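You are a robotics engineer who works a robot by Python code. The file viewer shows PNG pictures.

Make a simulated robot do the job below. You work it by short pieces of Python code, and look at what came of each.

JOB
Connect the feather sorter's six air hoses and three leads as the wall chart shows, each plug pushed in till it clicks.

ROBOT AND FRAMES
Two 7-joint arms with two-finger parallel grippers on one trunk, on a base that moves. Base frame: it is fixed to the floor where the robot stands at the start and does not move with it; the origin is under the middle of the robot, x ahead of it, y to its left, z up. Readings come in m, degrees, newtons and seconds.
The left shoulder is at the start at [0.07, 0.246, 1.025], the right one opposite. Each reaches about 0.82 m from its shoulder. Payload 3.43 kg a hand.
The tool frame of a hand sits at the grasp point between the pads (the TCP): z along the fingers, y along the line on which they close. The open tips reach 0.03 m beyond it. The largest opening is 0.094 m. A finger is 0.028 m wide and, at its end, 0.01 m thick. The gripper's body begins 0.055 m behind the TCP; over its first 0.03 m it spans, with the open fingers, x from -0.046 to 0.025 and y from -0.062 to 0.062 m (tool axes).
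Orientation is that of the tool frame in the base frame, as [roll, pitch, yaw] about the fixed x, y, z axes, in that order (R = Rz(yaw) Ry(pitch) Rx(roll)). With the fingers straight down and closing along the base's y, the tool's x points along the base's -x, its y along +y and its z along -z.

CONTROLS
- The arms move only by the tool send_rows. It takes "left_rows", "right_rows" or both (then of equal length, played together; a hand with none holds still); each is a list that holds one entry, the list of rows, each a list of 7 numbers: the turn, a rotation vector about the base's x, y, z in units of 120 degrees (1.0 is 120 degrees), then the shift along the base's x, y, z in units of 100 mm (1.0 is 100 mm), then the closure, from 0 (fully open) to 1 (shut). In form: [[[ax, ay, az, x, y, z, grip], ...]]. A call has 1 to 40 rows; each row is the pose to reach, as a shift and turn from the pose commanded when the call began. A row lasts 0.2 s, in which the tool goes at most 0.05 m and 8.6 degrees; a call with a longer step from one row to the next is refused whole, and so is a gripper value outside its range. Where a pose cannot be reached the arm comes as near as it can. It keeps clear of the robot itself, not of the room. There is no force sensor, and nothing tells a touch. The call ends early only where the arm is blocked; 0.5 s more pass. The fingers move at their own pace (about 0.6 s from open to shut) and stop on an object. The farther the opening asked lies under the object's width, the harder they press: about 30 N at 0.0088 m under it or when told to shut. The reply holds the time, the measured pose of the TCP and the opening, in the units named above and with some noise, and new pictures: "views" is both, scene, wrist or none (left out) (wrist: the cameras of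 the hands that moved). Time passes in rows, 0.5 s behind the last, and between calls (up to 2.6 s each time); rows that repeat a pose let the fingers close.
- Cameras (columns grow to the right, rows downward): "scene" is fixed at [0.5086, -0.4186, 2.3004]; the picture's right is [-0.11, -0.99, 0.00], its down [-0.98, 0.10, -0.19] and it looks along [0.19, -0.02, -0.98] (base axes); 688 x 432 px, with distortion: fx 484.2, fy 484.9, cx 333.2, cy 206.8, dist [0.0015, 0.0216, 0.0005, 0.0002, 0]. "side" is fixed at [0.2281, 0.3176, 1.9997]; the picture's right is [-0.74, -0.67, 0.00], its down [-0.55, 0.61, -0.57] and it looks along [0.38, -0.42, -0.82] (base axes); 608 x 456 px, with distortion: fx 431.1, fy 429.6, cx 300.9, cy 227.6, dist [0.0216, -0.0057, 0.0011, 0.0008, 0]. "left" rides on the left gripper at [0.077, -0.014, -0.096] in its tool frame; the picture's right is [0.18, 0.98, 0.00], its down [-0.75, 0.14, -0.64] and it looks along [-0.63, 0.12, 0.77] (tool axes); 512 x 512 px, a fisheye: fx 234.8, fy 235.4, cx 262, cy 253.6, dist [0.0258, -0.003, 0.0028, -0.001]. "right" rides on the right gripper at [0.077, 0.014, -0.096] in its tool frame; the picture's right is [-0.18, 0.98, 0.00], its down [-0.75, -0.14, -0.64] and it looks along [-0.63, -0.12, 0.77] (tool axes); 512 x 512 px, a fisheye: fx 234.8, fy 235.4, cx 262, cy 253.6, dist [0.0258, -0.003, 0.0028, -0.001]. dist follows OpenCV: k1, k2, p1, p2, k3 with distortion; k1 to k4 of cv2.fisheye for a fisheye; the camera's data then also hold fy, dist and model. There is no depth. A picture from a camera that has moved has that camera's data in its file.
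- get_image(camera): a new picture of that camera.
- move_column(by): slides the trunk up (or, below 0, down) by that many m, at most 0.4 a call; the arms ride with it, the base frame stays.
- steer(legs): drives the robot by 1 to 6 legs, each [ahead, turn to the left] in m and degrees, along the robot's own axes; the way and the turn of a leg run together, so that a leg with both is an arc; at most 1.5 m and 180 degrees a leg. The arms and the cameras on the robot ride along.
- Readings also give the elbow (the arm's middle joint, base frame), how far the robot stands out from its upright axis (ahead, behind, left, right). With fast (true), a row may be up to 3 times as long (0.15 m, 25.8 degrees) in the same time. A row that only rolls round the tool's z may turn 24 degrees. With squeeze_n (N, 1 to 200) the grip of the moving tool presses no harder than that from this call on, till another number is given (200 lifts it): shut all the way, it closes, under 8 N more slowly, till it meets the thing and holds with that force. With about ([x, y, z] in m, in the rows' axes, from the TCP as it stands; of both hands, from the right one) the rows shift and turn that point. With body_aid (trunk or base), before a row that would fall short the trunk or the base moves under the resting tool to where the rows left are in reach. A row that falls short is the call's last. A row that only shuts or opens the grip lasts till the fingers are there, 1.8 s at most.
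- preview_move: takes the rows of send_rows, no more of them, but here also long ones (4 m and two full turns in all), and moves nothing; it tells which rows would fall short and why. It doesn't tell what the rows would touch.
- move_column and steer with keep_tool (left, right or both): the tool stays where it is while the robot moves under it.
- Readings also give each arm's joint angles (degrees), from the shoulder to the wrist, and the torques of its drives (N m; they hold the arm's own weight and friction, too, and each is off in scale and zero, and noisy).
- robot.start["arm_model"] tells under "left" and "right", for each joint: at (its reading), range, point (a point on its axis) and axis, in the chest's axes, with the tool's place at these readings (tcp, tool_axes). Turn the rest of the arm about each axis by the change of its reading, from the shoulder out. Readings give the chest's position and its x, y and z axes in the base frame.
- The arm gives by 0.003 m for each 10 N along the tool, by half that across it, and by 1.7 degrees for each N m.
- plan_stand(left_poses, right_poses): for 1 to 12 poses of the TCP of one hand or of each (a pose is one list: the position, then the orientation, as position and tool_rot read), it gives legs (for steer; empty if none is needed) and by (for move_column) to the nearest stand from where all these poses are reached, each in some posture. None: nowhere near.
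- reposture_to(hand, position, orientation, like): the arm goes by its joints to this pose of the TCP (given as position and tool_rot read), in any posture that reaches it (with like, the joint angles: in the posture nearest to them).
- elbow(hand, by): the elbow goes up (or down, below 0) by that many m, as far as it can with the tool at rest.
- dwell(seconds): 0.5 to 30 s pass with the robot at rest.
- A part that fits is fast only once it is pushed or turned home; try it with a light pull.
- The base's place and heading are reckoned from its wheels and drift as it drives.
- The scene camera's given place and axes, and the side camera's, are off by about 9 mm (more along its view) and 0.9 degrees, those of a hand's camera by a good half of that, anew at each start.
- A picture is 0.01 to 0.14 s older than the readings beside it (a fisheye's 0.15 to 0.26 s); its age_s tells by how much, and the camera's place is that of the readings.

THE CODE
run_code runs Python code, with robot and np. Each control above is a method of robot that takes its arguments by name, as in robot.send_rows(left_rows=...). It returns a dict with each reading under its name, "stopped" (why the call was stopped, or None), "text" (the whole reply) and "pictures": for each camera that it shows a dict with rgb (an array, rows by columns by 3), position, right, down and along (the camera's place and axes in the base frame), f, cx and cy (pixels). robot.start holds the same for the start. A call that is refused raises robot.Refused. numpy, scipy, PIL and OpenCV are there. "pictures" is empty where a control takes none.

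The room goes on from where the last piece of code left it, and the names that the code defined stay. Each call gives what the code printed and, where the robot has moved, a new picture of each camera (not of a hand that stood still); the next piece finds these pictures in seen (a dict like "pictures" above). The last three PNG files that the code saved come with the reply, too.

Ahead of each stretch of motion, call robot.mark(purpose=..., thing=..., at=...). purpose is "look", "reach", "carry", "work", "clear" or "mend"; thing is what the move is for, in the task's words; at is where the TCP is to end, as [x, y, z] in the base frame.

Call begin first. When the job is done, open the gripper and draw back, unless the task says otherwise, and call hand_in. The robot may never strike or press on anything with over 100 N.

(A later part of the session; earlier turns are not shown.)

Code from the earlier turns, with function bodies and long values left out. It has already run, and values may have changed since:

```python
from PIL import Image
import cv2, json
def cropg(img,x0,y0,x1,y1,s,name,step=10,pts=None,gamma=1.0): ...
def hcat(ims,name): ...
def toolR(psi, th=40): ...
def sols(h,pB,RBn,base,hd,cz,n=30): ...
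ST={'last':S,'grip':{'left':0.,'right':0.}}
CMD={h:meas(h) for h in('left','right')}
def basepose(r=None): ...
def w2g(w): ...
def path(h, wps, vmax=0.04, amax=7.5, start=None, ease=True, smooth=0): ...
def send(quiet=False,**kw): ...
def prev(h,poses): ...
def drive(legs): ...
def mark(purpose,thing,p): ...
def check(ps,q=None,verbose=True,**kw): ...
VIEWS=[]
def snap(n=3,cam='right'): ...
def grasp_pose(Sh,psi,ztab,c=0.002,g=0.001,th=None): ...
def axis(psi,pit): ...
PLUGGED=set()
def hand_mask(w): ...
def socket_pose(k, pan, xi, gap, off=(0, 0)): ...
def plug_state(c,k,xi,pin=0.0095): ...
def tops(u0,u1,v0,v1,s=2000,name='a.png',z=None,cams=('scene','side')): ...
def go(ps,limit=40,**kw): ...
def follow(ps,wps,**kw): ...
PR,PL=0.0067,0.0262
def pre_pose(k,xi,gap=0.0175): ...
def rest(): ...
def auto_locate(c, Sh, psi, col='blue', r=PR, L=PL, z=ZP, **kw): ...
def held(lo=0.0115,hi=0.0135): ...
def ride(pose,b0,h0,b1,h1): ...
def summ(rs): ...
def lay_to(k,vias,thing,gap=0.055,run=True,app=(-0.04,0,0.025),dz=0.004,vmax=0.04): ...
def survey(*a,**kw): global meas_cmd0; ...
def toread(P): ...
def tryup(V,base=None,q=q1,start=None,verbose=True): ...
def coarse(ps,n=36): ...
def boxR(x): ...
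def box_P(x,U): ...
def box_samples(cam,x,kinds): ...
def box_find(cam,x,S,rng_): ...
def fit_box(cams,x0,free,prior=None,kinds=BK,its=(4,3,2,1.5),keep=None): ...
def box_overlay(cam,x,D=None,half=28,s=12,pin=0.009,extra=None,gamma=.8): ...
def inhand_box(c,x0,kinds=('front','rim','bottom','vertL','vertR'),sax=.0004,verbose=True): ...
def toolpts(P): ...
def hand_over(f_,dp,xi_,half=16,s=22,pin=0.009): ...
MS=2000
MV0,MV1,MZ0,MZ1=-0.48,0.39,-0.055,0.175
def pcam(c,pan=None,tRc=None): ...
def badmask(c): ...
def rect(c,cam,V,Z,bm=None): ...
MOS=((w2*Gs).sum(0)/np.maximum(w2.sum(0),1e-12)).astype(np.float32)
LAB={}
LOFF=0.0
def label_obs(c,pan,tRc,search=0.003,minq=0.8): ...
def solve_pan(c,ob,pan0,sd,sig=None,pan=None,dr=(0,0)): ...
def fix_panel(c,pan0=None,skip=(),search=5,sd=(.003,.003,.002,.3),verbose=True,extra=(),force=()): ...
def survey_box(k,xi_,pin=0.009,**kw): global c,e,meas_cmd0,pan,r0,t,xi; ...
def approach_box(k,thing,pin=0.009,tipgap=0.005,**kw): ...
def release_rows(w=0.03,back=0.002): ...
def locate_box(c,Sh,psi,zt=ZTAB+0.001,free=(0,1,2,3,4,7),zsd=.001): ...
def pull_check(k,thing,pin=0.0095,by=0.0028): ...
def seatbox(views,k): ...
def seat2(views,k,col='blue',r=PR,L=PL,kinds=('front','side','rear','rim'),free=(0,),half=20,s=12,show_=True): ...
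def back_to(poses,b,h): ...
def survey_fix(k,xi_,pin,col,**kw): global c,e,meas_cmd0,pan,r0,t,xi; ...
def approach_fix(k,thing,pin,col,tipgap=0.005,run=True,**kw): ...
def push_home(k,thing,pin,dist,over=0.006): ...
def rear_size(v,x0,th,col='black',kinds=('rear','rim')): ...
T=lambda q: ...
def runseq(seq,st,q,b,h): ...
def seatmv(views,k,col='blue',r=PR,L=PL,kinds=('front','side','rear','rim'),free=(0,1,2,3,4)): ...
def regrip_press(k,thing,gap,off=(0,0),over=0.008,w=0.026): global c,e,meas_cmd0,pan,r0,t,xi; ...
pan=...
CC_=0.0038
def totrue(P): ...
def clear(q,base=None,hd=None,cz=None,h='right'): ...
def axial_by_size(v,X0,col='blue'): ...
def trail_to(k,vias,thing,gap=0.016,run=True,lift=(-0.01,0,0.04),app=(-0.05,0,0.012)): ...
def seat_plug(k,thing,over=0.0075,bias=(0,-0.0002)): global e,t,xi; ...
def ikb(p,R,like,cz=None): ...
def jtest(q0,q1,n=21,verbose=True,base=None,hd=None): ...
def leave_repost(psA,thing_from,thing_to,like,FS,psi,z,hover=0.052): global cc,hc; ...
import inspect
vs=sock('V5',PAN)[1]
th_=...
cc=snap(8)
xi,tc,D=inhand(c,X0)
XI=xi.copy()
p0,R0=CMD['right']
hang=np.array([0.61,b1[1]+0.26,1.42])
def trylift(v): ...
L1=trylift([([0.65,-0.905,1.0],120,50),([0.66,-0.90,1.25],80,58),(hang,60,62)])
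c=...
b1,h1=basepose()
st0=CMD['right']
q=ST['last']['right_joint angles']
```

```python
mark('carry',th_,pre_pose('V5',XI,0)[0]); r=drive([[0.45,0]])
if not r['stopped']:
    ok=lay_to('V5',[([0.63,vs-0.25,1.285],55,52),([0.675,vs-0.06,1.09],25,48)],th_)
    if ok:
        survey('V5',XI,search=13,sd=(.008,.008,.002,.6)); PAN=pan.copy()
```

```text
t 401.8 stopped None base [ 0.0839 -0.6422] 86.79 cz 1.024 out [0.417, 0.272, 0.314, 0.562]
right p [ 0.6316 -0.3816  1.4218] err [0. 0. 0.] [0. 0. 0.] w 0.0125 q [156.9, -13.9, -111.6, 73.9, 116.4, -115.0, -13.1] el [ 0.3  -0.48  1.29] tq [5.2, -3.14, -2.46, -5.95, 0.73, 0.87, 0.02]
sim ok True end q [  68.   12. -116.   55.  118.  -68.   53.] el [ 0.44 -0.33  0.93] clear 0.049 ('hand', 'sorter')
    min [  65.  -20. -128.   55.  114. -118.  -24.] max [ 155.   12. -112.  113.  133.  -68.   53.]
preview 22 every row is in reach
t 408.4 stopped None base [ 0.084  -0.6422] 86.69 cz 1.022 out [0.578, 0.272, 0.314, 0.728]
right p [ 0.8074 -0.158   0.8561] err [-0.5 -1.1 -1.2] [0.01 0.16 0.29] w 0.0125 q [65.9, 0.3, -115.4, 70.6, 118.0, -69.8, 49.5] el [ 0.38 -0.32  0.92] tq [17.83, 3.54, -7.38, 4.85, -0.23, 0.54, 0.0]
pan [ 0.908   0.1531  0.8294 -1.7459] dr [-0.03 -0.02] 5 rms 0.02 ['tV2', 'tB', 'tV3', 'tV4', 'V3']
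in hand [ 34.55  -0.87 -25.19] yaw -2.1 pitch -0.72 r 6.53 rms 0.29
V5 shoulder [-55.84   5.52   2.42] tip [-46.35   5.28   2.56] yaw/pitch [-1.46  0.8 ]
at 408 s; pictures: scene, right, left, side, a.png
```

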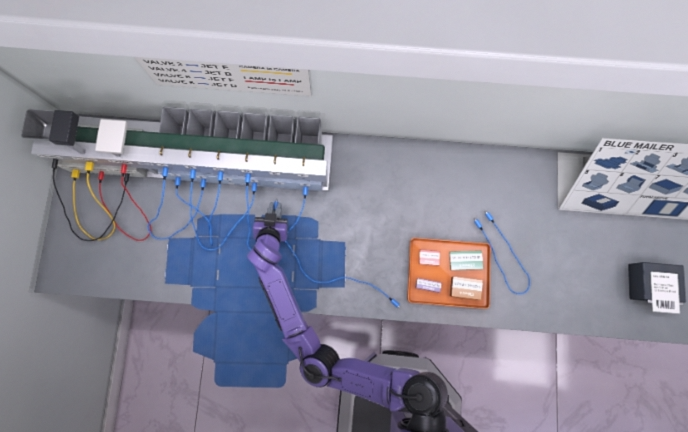

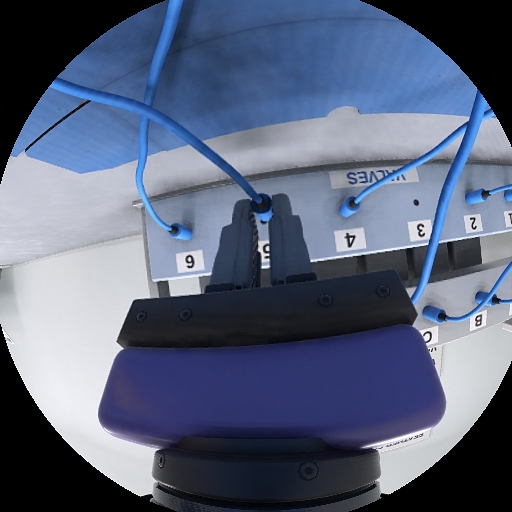

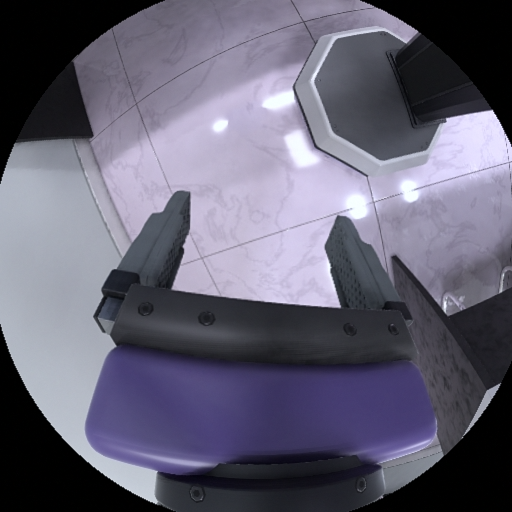

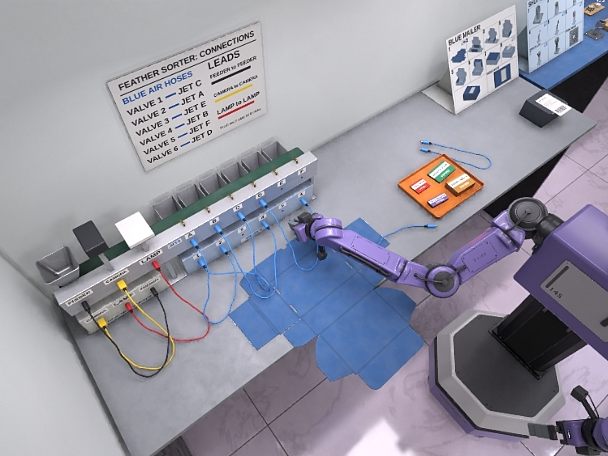

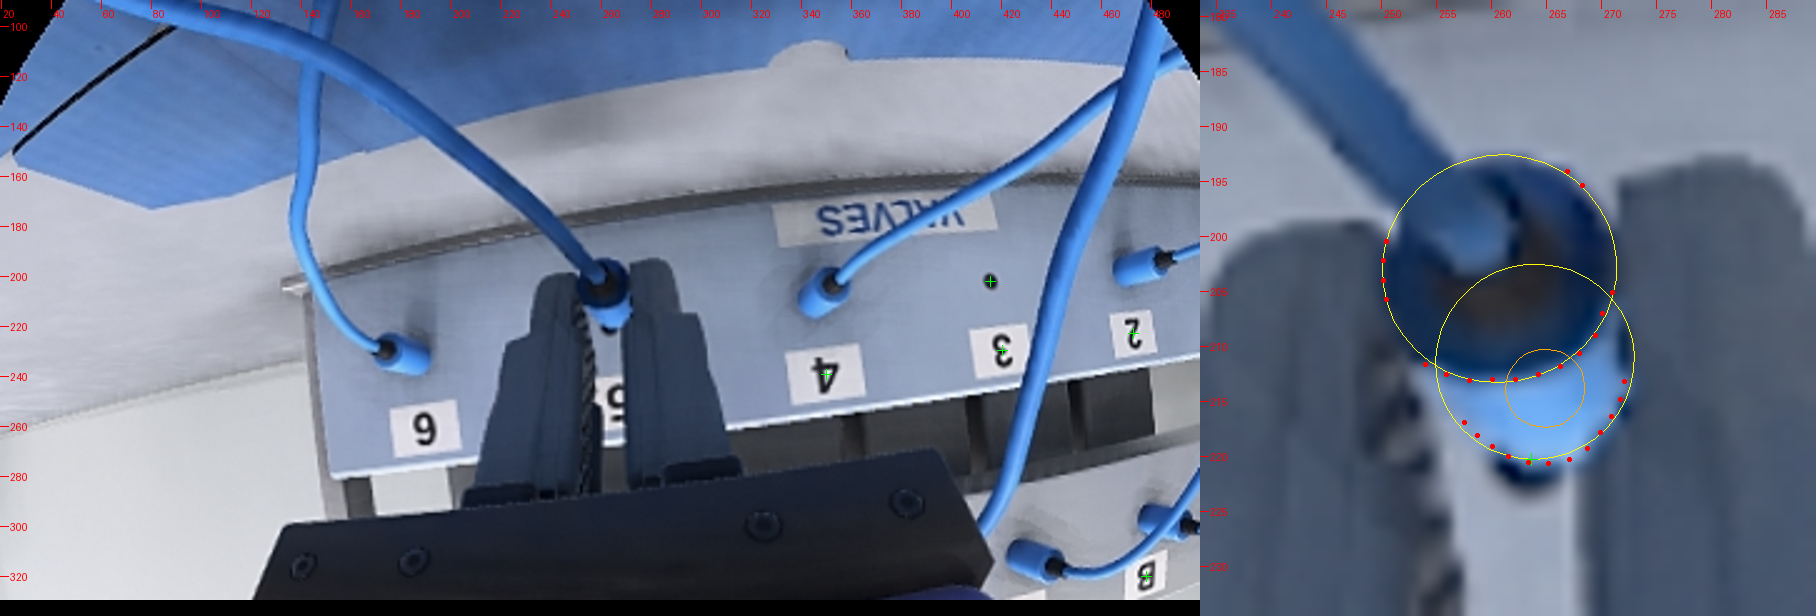

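```python
c5=c
ims=seat2([c5],'V6',kinds=('front',))+seat2([c5],'V4',kinds=('front',))+seat2([c5],'C',kinds=('front',)); hcat(ims,'a.png')
seat2([c5],'V6');seat2([c5],'V4');seat2([c5],'C'); print()
```

```text
V6 ('front',) [-1.66  0.    0.  ] [0. 0.] [ 6.7 26.2] rms 0.28
V4 ('front',) [0.09 0.   0.  ] [0. 0.] [ 6.7 26.2] rms 0.25
C ('front',) [-0.5  0.   0. ] [0. 0.] [ 6.7 26.2] rms 0.14
V6 ('front', 'side', 'rear', 'rim') [-2.14  0.    0.  ] [0. 0.] [ 6.7 26.2] rms 0.41
V4 ('front', 'side', 'rear', 'rim') [-1.36  0.    0.  ] [0. 0.] [ 6.7 26.2] rms 0.35
C ('front', 'side', 'rear', 'rim') [-1.06  0.    0.  ] [0. 0.] [ 6.7 26.2] rms 0.58
at 408 s; pictures: a.png
```

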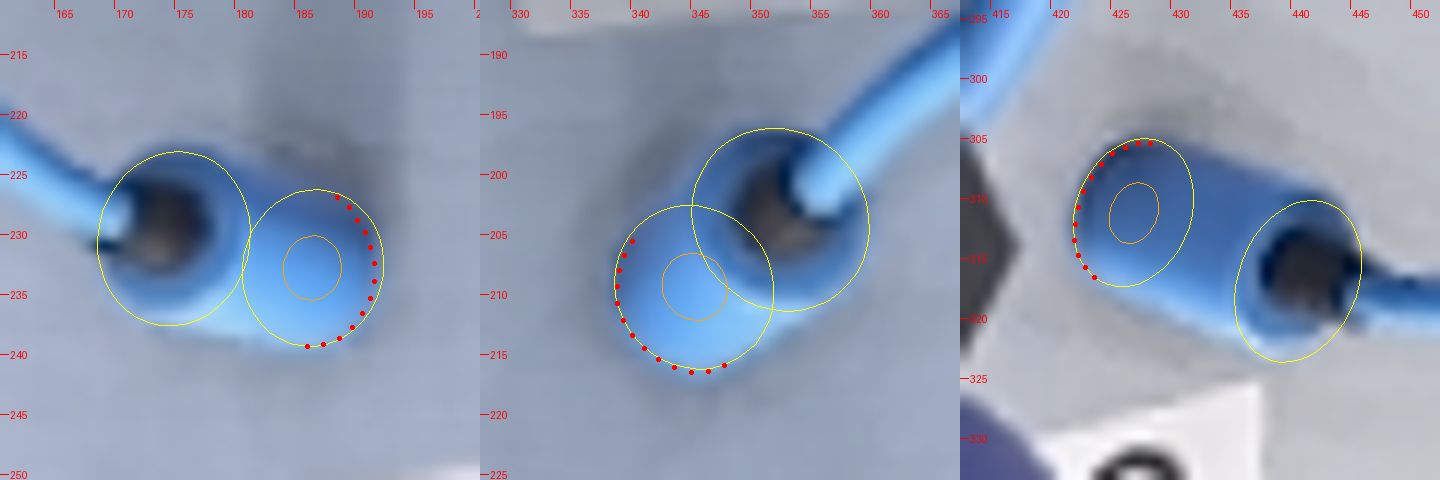

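```python
print(LAB, MS, MZ1, MV1, MOS.shape, LOFF)
Image.fromarray(np.clip((MOS-np.nanmin(MOS))/(np.nanmax(MOS)-np.nanmin(MOS))*255,0,255).astype(np.uint8)).resize((1800,int(1800*MOS.shape[0]/MOS.shape[1]))).save('a.png')
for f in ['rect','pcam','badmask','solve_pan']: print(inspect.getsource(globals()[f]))
for i,v in list(enumerate(VIEWS))[-45:]:
    print(i,v['tp'].round(3),'pan' in v and v['pan'].round(4),[o[0] for o in v.get('ob',[])])
```

```text
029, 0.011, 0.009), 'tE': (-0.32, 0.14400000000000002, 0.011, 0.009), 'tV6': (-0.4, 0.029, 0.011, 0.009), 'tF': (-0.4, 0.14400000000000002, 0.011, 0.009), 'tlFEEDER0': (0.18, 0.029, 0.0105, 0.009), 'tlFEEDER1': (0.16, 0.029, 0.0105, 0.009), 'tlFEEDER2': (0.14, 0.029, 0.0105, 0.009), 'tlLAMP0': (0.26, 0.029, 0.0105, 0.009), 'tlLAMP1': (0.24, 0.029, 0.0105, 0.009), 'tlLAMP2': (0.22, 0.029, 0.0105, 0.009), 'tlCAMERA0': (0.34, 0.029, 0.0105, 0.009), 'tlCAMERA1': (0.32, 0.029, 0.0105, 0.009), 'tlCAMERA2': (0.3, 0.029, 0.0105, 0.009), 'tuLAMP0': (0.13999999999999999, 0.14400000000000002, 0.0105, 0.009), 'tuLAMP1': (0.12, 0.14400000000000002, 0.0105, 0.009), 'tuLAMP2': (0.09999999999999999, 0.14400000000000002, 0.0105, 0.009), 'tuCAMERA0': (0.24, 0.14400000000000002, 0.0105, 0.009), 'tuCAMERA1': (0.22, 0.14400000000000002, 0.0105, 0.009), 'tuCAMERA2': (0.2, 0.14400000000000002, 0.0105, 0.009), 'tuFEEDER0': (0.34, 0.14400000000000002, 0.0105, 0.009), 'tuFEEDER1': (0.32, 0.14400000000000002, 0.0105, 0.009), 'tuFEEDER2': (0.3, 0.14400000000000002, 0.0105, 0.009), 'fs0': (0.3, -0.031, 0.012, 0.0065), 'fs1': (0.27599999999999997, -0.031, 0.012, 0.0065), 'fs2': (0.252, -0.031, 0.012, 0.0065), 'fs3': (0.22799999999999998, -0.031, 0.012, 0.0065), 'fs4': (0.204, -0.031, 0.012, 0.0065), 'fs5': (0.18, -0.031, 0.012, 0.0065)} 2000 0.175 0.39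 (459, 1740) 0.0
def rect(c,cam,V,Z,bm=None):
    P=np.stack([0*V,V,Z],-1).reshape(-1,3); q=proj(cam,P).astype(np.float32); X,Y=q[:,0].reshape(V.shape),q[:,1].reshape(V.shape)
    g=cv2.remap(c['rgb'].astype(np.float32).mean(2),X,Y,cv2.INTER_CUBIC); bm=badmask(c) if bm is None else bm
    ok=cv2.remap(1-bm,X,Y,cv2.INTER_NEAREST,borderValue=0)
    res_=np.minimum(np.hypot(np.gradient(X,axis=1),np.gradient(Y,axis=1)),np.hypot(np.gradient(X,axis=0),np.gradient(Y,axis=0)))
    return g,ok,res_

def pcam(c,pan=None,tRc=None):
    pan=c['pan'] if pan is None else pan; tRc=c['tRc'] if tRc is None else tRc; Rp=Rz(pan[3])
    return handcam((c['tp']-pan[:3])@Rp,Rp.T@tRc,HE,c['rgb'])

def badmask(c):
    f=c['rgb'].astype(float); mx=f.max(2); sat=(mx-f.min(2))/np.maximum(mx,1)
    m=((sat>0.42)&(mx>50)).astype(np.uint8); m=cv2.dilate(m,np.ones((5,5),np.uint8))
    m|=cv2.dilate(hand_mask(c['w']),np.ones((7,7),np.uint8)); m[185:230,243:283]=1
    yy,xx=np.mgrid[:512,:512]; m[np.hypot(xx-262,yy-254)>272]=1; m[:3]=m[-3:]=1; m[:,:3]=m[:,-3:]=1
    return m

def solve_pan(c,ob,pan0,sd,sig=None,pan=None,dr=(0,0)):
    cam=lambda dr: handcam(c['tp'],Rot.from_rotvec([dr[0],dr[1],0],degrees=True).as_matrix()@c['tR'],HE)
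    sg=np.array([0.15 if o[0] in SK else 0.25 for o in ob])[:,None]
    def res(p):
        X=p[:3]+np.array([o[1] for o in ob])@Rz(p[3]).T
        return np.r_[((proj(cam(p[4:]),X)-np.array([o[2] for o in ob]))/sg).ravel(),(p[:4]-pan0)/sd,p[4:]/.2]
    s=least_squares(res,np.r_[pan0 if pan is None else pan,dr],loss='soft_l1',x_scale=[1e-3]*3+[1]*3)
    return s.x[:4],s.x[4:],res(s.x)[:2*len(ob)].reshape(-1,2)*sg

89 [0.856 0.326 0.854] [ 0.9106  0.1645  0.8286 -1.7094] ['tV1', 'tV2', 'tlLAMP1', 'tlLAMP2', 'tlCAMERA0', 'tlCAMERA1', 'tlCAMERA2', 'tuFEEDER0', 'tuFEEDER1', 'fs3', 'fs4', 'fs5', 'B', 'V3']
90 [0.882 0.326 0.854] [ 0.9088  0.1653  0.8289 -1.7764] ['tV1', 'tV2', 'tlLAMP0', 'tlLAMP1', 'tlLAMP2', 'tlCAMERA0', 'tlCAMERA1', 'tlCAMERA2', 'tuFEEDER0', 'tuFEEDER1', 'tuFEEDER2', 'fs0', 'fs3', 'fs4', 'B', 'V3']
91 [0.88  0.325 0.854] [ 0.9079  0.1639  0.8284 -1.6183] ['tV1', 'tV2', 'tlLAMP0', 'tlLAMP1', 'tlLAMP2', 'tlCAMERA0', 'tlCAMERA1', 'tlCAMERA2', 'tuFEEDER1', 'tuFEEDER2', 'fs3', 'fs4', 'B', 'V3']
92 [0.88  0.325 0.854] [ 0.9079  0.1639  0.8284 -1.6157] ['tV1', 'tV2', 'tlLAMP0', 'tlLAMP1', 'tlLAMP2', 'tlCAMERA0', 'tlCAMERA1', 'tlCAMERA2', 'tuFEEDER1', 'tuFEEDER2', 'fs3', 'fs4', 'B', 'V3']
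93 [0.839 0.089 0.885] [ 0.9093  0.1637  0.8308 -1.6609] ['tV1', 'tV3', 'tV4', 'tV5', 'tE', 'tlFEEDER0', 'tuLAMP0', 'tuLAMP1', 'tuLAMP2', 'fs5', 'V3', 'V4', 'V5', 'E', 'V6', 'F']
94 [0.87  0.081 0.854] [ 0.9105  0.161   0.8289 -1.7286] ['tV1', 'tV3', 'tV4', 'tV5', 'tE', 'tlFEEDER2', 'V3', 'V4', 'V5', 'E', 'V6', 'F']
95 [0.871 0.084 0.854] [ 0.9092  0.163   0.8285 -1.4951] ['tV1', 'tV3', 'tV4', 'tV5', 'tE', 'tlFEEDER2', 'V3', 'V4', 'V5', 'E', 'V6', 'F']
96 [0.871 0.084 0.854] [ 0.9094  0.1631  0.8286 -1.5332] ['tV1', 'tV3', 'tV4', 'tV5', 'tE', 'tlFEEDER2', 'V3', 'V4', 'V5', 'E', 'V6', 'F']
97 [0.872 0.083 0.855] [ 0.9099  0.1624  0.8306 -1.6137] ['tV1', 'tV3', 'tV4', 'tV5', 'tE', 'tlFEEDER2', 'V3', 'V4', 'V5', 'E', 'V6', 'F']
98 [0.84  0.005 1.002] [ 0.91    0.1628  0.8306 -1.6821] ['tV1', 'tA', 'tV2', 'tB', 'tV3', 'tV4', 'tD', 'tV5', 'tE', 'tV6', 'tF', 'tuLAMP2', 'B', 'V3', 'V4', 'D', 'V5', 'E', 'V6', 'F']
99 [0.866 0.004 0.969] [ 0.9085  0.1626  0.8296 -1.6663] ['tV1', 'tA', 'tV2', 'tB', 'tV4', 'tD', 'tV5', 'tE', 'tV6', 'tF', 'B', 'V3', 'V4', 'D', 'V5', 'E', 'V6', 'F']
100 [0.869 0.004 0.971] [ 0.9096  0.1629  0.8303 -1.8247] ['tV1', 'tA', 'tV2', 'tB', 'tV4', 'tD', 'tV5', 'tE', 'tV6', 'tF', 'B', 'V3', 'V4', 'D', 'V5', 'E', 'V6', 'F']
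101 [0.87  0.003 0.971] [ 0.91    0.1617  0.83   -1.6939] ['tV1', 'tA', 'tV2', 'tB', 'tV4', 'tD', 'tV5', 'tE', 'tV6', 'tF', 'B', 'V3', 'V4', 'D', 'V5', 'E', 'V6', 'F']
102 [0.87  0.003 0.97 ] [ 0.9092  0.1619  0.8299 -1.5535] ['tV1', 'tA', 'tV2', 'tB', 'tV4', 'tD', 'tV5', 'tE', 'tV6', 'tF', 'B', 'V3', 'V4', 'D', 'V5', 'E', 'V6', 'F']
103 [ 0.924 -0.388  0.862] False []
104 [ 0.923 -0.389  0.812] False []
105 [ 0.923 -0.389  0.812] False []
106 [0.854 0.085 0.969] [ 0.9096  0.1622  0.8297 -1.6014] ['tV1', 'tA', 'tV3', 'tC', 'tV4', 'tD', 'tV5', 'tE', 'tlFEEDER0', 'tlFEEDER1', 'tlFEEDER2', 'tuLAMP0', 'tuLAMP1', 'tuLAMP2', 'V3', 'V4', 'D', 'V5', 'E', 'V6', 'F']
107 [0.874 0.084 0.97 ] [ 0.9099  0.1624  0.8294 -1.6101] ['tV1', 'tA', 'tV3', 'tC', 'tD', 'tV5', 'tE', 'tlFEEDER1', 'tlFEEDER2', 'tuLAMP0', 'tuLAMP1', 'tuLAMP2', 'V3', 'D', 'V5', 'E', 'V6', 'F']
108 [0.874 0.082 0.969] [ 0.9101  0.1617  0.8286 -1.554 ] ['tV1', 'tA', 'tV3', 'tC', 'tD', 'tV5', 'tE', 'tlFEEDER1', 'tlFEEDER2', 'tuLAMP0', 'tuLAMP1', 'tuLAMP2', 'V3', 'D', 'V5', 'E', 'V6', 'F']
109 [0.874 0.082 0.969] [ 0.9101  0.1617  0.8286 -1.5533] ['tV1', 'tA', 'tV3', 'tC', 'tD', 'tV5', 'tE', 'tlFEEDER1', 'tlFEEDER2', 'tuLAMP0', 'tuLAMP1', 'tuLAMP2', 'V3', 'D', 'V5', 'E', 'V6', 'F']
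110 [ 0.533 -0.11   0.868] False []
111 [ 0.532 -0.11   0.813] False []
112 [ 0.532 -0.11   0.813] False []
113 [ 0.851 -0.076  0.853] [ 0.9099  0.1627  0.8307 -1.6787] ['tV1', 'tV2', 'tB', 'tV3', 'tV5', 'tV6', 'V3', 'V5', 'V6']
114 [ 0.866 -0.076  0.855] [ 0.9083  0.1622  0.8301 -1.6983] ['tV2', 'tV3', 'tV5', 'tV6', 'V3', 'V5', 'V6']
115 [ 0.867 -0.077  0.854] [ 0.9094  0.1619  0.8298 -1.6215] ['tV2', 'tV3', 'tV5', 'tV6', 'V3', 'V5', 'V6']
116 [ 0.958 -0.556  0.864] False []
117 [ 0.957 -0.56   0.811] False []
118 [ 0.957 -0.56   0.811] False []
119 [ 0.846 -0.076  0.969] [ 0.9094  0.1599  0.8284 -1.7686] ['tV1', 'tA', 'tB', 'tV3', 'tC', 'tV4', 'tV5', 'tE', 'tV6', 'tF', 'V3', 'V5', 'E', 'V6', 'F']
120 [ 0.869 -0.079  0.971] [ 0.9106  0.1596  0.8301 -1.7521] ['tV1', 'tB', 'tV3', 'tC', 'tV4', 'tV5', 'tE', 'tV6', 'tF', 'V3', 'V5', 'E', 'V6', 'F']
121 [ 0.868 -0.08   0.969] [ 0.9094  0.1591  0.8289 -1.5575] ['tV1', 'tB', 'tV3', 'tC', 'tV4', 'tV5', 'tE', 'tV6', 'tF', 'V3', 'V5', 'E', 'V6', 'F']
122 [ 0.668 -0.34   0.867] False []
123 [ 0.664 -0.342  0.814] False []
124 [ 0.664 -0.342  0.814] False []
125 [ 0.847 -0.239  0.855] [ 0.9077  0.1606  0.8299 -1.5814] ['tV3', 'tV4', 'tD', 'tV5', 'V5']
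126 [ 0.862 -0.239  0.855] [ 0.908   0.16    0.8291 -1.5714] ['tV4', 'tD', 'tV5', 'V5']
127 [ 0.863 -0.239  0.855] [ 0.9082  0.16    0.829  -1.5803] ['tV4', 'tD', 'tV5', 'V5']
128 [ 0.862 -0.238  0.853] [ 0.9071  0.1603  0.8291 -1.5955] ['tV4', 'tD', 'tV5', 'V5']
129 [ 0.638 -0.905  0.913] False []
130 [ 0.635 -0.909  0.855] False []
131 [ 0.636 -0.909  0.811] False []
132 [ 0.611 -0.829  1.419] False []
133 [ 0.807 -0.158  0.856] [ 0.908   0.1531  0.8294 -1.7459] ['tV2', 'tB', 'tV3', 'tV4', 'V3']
at 408 s; pictures: a.png
```

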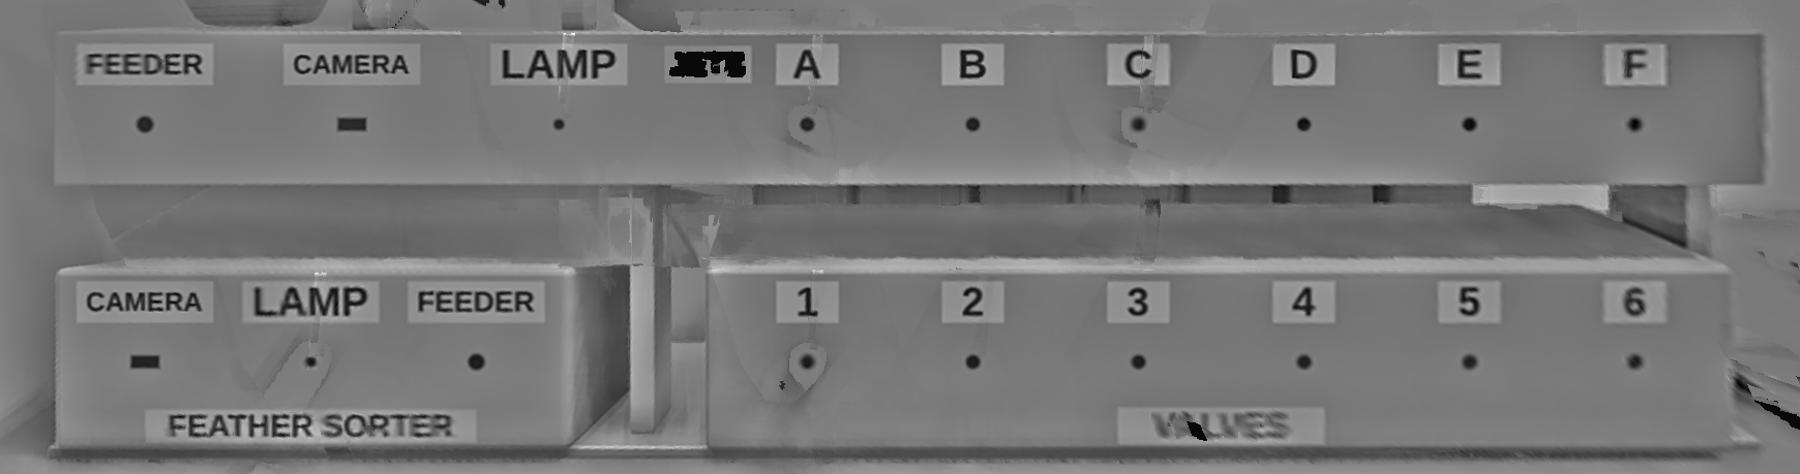

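```python
_hm_old=hand_mask
def hand_mask(w):
    if abs(w-0.0126)<0.001:
        m=np.zeros((512,512),np.uint8)
        cv2.fillPoly(m,[np.array([(235,199),(250,196),(252,191),(270,190),(274,191),(287,192),(291,213),(300,215),(310,270),(317,273),(318,277),(394,268),(418,315),(414,324),(440,395),(447,420),(400,512),(130,512),(97,415),(118,345),(117,338),(134,298),(204,290),(205,284),(210,281),(220,225),(232,222)],np.int32)],1)
        return m
    return _hm_old(w)
im=c5['rgb'].copy(); bm=badmask(c5); im[bm>0]=(im[bm>0]*0.6+[100,0,0]).astype(np.uint8); cropg(im,100,150,460,340,4,'b.png',20)
pan,dr,ob=fix_panel(c5,skip=('V5',)); plug_state(c5,'V5',xi)
for k in ('V6','V4','C'): seat2([c5],k,kinds=('front',))
```

```text
pan [ 0.908   0.1529  0.8294 -1.8523] dr [-0.03 -0.02] 6 rms 0.02 ['tV2', 'tB', 'tV3', 'tV4', 'tV6', 'V3']
V5 shoulder [-55.3    5.57   2.4 ] tip [-45.81   5.34   2.53] yaw/pitch [-1.36  0.8 ]
V6 ('front',) [-0.7  0.   0. ] [0. 0.] [ 6.7 26.2] rms 0.24
V4 ('front',) [0.03 0.   0.  ] [0. 0.] [ 6.7 26.2] rms 0.27
C ('front',) [-0.41  0.    0.  ] [0. 0.] [ 6.7 26.2] rms 0.11
at 408 s; pictures: b.png
```

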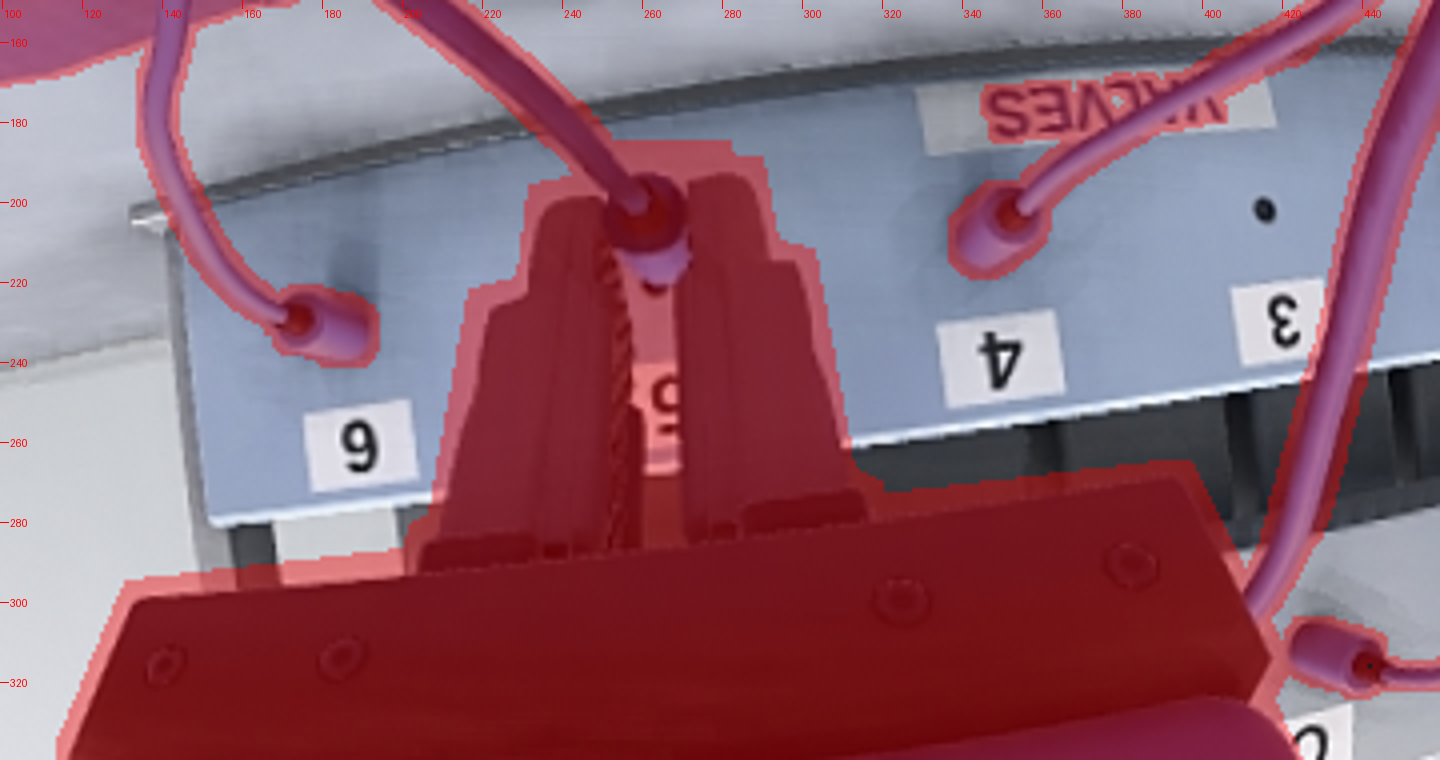

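```python
PAN=pan.copy(); XI=xi.copy(); XI[1]=-0.0002; XI[3]=-0.2; XI[0]=0.0350
pt,Rt_=socket_pose('V5',pan,XI,0.016); pc=pt+(CMD['right'][0]-c['tp']); Rc=Rt_@c['tRc'].T@CMD['right'][1]
ps=path('right',[(pc,Rc,1,0.014)],ease=False); check(ps); mark('carry',th_,pre_pose('V5',XI,0)[0]); send(right=ps); rest(); survey('V5',XI)
c5b=c
for k in ('V6','V4','C'): seat2([c5b],k,kinds=('front',))
```

```text
sim ok True end q [  68.    8. -115.   62.  118.  -69.   51.] el [ 0.42 -0.32  0.93] clear 0.063 ('hand', 'bench')
t 409.6 stopped None base [ 0.084  -0.6422] 86.69 cz 1.0261 out [0.576, 0.272, 0.315, 0.768]
right p [ 0.8465 -0.1639  0.8538] err [-0.4  0.2 -1.6] [ 0.12 -0.04  0.08] w 0.0125 q [67.0, 8.3, -115.0, 61.6, 119.0, -68.8, 51.0] el [ 0.41 -0.33  0.93] tq [17.65, 4.5, -7.09, 4.99, -0.3, 0.49, -0.01]
pan [ 0.9079  0.1526  0.8289 -1.9476] dr [ 0.03 -0.01] 5 rms 0.04 ['tV2', 'tV3', 'tV4', 'tV6', 'V3']
in hand [ 35.    -0.8  -25.36] yaw -1.95 pitch -0.8 r 6.55 rms 0.28
V5 shoulder [-15.22   0.68   0.5 ] tip [-5.73  0.37  0.52] yaw/pitch [-1.86  0.1 ]
V6 ('front',) [-0.23  0.    0.  ] [0. 0.] [ 6.7 26.2] rms 0.19
V4 ('front',) [0.13 0.   0.  ] [0. 0.] [ 6.7 26.2] rms 0.23
C ('front',) [0.05 0.   0.  ] [0. 0.] [ 6.7 26.2] rms 0.07
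at 410 s; pictures: scene, right, side, a.png
```

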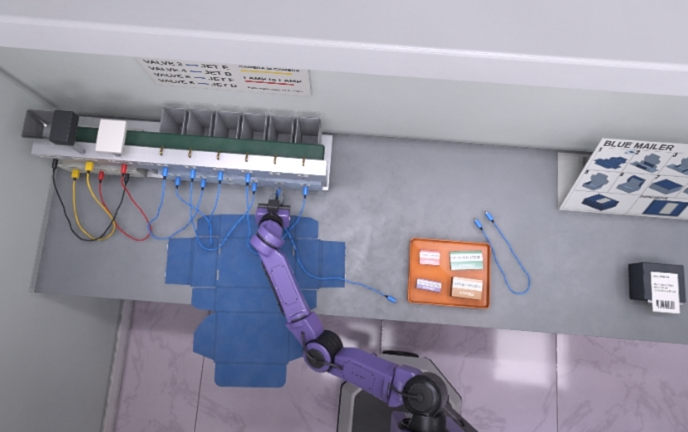

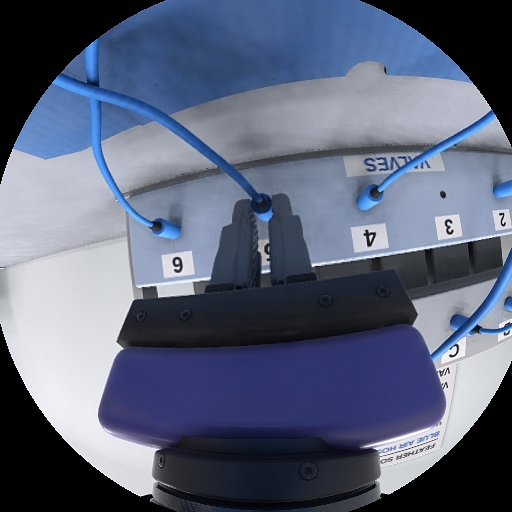

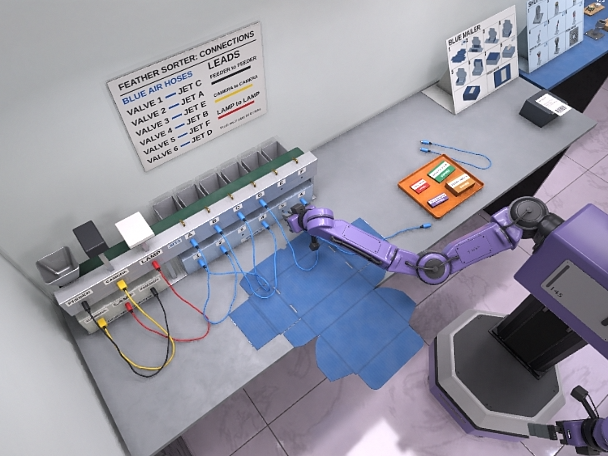

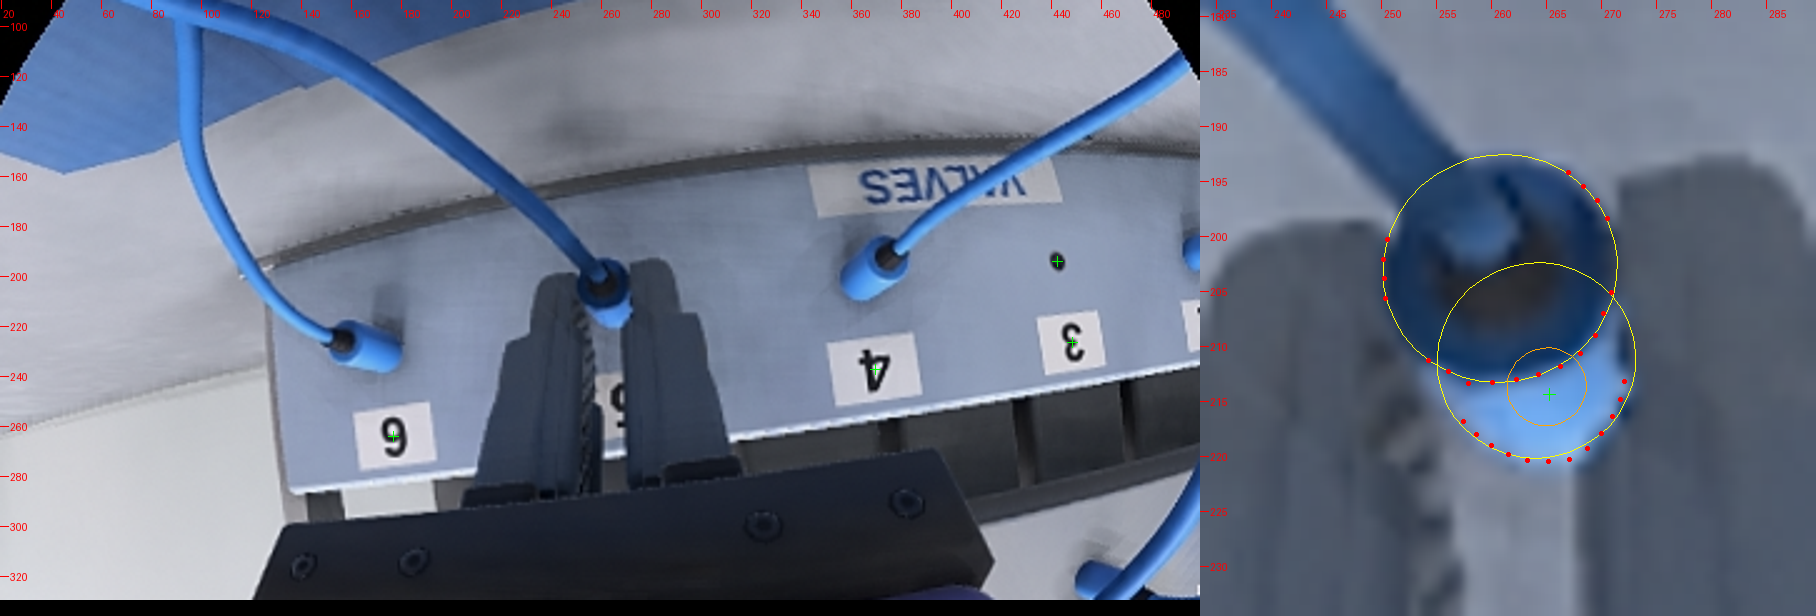

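```python
th_='blue hose plug in valve 5'
e2=seat_plug('V5',th_,over=0.009); axial_by_size(c,xi)
```

```text
V5 shoulder [-15.22   1.28   0.5 ] tip [-5.72  1.26  0.52] yaw/pitch [-0.11  0.11]
t 411.1 stopped None base [ 0.084  -0.6422] 86.79 cz 1.0266 out [0.574, 0.272, 0.316, 0.775]
right p [ 0.8542 -0.1654  0.8534] err [-2.4  0.3 -1.3] [0.12 0.06 0.28] w 0.0126 q [67.4, 9.7, -114.6, 60.0, 118.8, -68.1, 50.7] el [ 0.42 -0.33  0.93] tq [17.58, 5.92, -6.41, 5.68, -0.32, 0.82, -0.01]
  asked 9.7 went 7.8 F [ 5.5  0.5 -0.3]
t 412.3 stopped None base [ 0.084  -0.6423] 86.79 cz 1.0251 out [0.575, 0.272, 0.318, 0.784]
right p [ 0.863  -0.165   0.8552] err [-8.1  1.2  0.5] [-0.05  0.86  0.16] w 0.0126 q [68.9, 12.4, -113.9, 55.9, 118.0, -68.4, 51.5] el [ 0.44 -0.33  0.94] tq [19.25, 10.31, -8.06, 7.37, -1.0, 2.74, -0.05]
  F [17.8  3.4  2.1] cmd-read along 7.6
V5 shoulder [-0.09 -0.07 -0.1 ] tip [ 9.41 -0.09 -0.23] yaw/pitch [-0.12 -0.8 ]
in hand [ 35.    -1.11 -25.23] yaw -2.43 pitch -0.25 r 6.6 rms 0.28
finger gap 3.43
rear r [6.61]
at 413 s; pictures: scene, right, side, a.png
```

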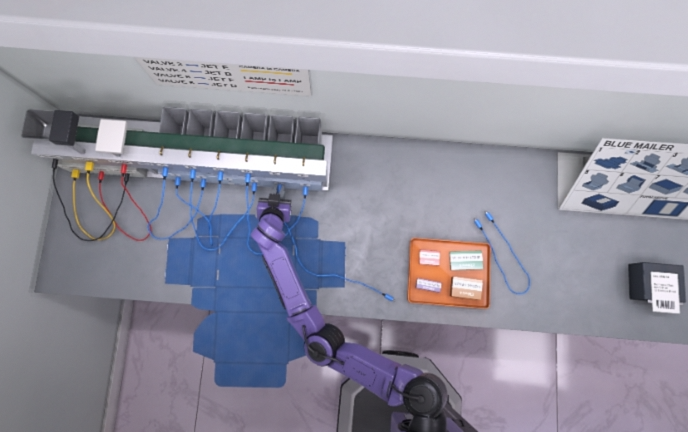

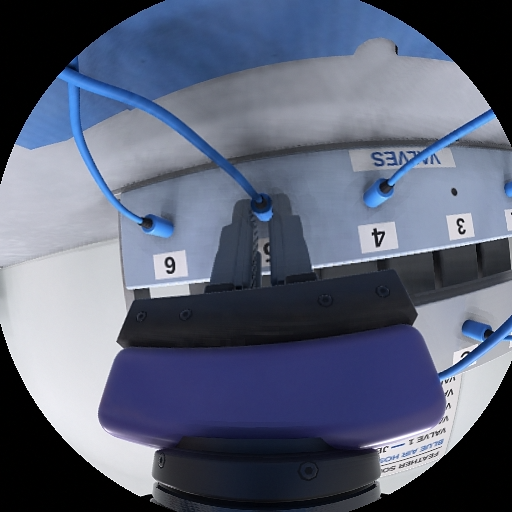

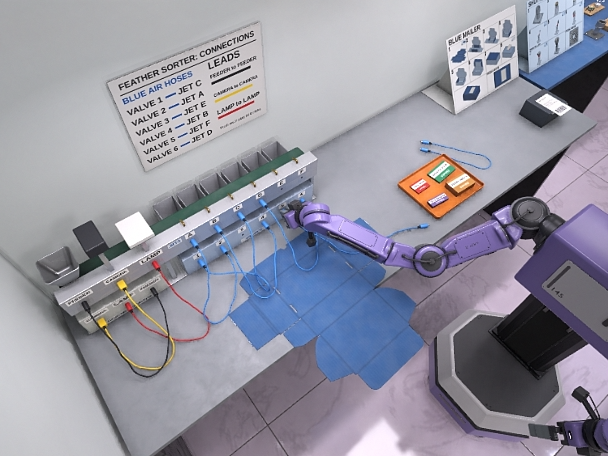

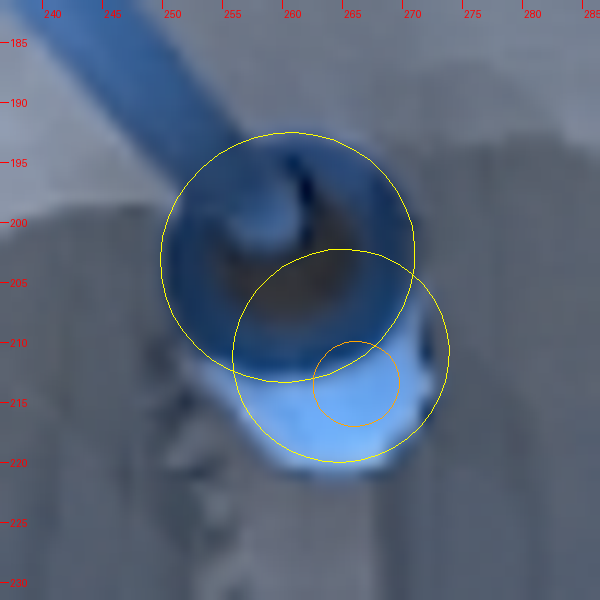

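```python
e3=pull_check('V5',th_); c5c=c
for k in ('V6','V4','C'): seat2([c5c],k,kinds=('front',))
tops(0.48,0.92,-0.66,-0.1,s=1600,name='a.png')
```

```text
t 413.7 stopped None base [ 0.0839 -0.6422] 86.69 cz 1.0263 out [0.574, 0.272, 0.315, 0.783]
right p [ 0.8627 -0.1655  0.8533] err [ 2.   0.4 -1.4] [ 0.43 -0.46  0.16] w 0.0125 q [68.0, 10.7, -114.0, 58.7, 117.9, -66.7, 50.5] el [ 0.43 -0.33  0.93] tq [14.88, 3.64, -5.04, 4.83, -0.48, -0.63, -0.02]
  F [-3.2 -4.  -3.5] cmd-read along -2.5
V5 shoulder [ 0.03 -0.12 -0.09] tip [ 9.53 -0.13 -0.  ] yaw/pitch [-0.03  0.49]
V6 ('front',) [-0.06  0.    0.  ] [0. 0.] [ 6.7 26.2] rms 0.12
V4 ('front',) [0.35 0.   0.  ] [0. 0.] [ 6.7 26.2] rms 0.18
C ('front',) [-0.84  0.    0.  ] [0. 0.] [ 6.7 26.2] rms 0.13
at 414 s; pictures: scene, side, a.png
```

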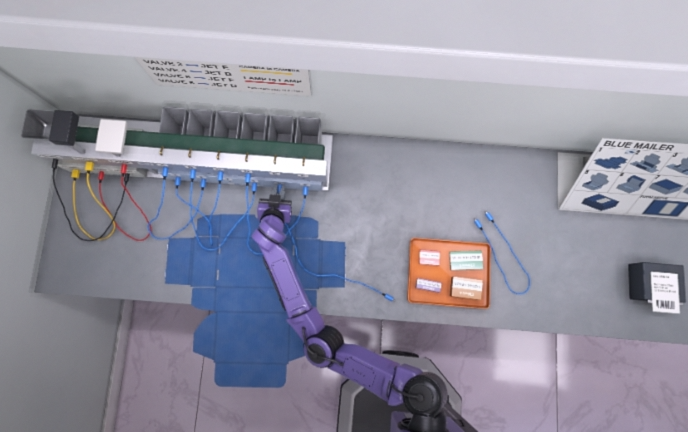

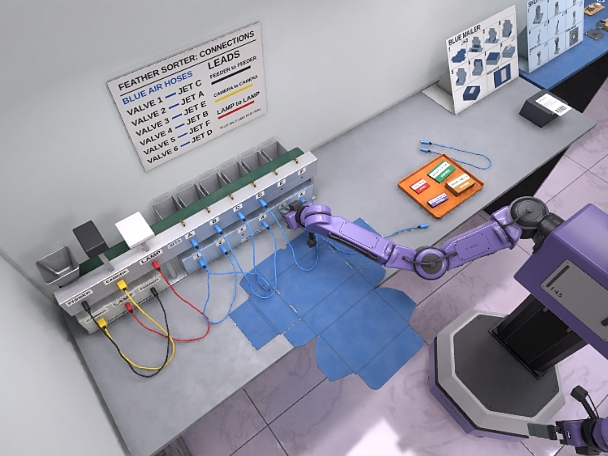

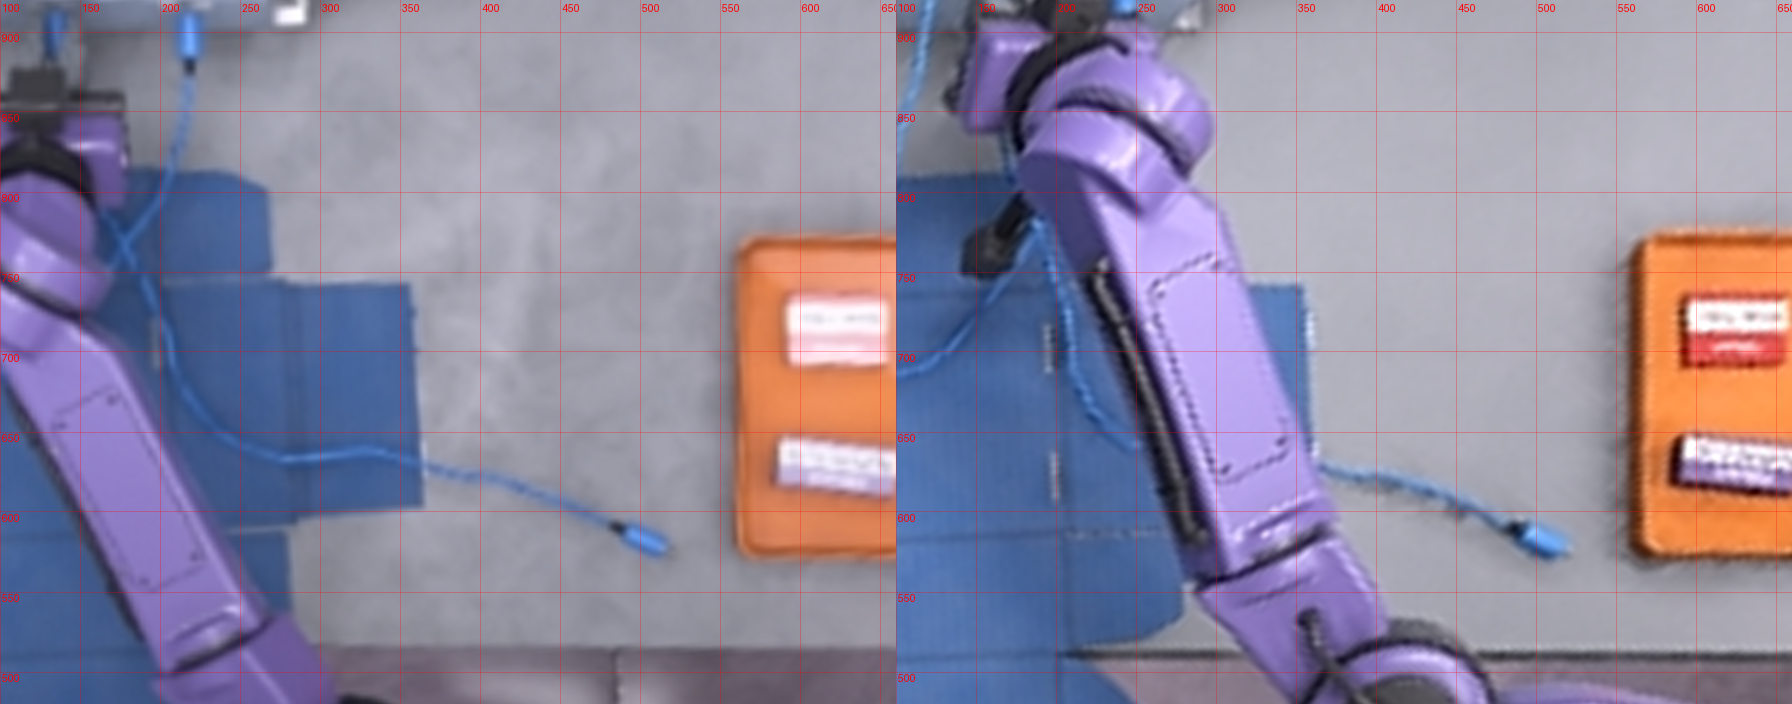

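```python
PLUGGED.add('V5'); PAN=pan.copy(); print(PAN)
psiF=-116+(PAN[3]+0.28); FS=np.r_[toread([0.582,-0.503])+axis(psiF,0)[:2]*PL/2,0.7863]; print(FS,psiF)
pg,Rg=grasp_pose(FS,psiF,0.7863-0.0053,c=CC_); b0,h0=basepose(); p0,R0=CMD['right']; G=w2g(0.028)
psA=follow(release_rows(w=0.028),[(p0+[-0.03,0,0.025],R0,G,0.025),(np.array([0.74,-0.22,0.96]),toolR(-15,45),G)],smooth=1.2,amax=8)
rs=check(psA); qA=rs[-1][0]
ss=sols('right',pg,Rg,b0,h0,1.025,n=80); ss=[(q,el,m,clear(q,b0,h0)) for q,el,m in ss]; ss=[s for s in ss if s[3][0]>0.015]
for q,el,m,cl in sorted(ss,key=lambda s:np.abs(s[0]-qA).sum())[:14]: print('   ',q.round(),el.round(2),round(m),round(cl[0],3),cl[1:])
```

```text
[ 0.909   0.1533  0.8288 -1.9473]
[ 0.5629 -0.5299  0.7863] -117.66730305731834
sim ok True end q [  76.  -11. -118.   88.  109.  -88.   56.] el [ 0.32 -0.3   0.97] clear 0.048 ('hand', 'sorter')
    [  70.  -13.  -90.  115.  107. -127.  141.] [ 0.31 -0.31  0.93] 10 0.023 ('hand', 'bench')
    [  84.  -12.  -80.  115.   90. -113.  139.] [ 0.32 -0.3   0.99] 11 0.023 ('hand', 'bench')
    [  61.  -12.  -96.  115.  120. -140.  146.] [ 0.32 -0.33  0.89] 11 0.023 ('hand', 'bench')
    [105.  -5. -66. 115.  65. -94. 144.] [ 0.35 -0.3   1.09] 18 0.023 ('hand', 'bench')
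    [107.  -4. -65. 115.  63. -92. 145.] [ 0.36 -0.31  1.1 ] 19 0.023 ('hand', 'bench')
    [113.  -1. -60. 115.  54. -88. 149.] [ 0.37 -0.32  1.13] 22 0.023 ('hand', 'bench')
    [122.   5. -56. 115.  43. -83. 155.] [ 0.4  -0.34  1.16] 17 0.023 ('hand', 'bench')
    [135.  14. -50. 115.  25. -80. 169.] [ 0.44 -0.38  1.21] 3 0.023 ('hand', 'bench')
    [135.  14. -50. 115.  25. -80. 169.] [ 0.44 -0.38  1.21] 3 0.023 ('hand', 'bench')
    [135.  14. -50. 115.  25. -80. 169.] [ 0.44 -0.38  1.21] 3 0.023 ('hand', 'bench')
    [135.  14. -50. 115.  25. -80. 169.] [ 0.44 -0.38  1.21] 3 0.023 ('hand', 'bench')
    [140.  19. -48. 115. 153.  80. -50.] [ 0.46 -0.41  1.22] 11 0.023 ('hand', 'bench')
    [136.  16. -49. 115. 157.  80. -54.] [ 0.45 -0.39  1.21] 7 0.023 ('hand', 'bench')
    [134.  14. -50. 115. 161.  80. -57.] [ 0.44 -0.38  1.2 ] 3 0.023 ('hand', 'bench')
at 414 s; pictures: none, as the robot has not moved
```

```python
leave_repost(psA,th_,'free plug of the valve 5 hose',[107,-4,-65,115,63,-92,145],FS,psiF,0.7863,hover=0.048)
XP=auto_locate(cc,FS,psiF,z=0.7863,zsd=2e-4); print(XP)
```

```text
preview 9 every row is in reach
[111.  -7. -70. 117.  60. -98. 145.] True
  dev 0.063 sink 0.0 clear 0.07 ('hand', 'bench') max [ 0.75 -0.22  0.96]
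t 418.2 stopped None base [ 0.084  -0.6422] 86.79 cz 1.0248 out [0.417, 0.272, 0.314, 0.608]
right p [ 0.5796 -0.498   0.8612] err [0.2 0.5 0.7] [0.06 0.12 0.01] w 0.0284 q [112.6, -6.0, -68.9, 116.9, 58.3, -96.6, 145.5] el [ 0.34 -0.31  1.13] tq [12.29, -2.15, -6.56, -1.4, -0.48, -0.47, 0.03]
[257.7086 150.2847] [252.4058 133.439 ]
plug [   0.5614   -0.53      0.7865 -116.6758    0.2864    0.0067    0.0262] rms 0.17 | free size [-116.6434    0.5493    0.0068    0.026 ]
[   0.5614   -0.53      0.7865 -116.6758    0.2864    0.0067    0.0262]
at 419 s; pictures: scene, right, side, b.png, a.png
```

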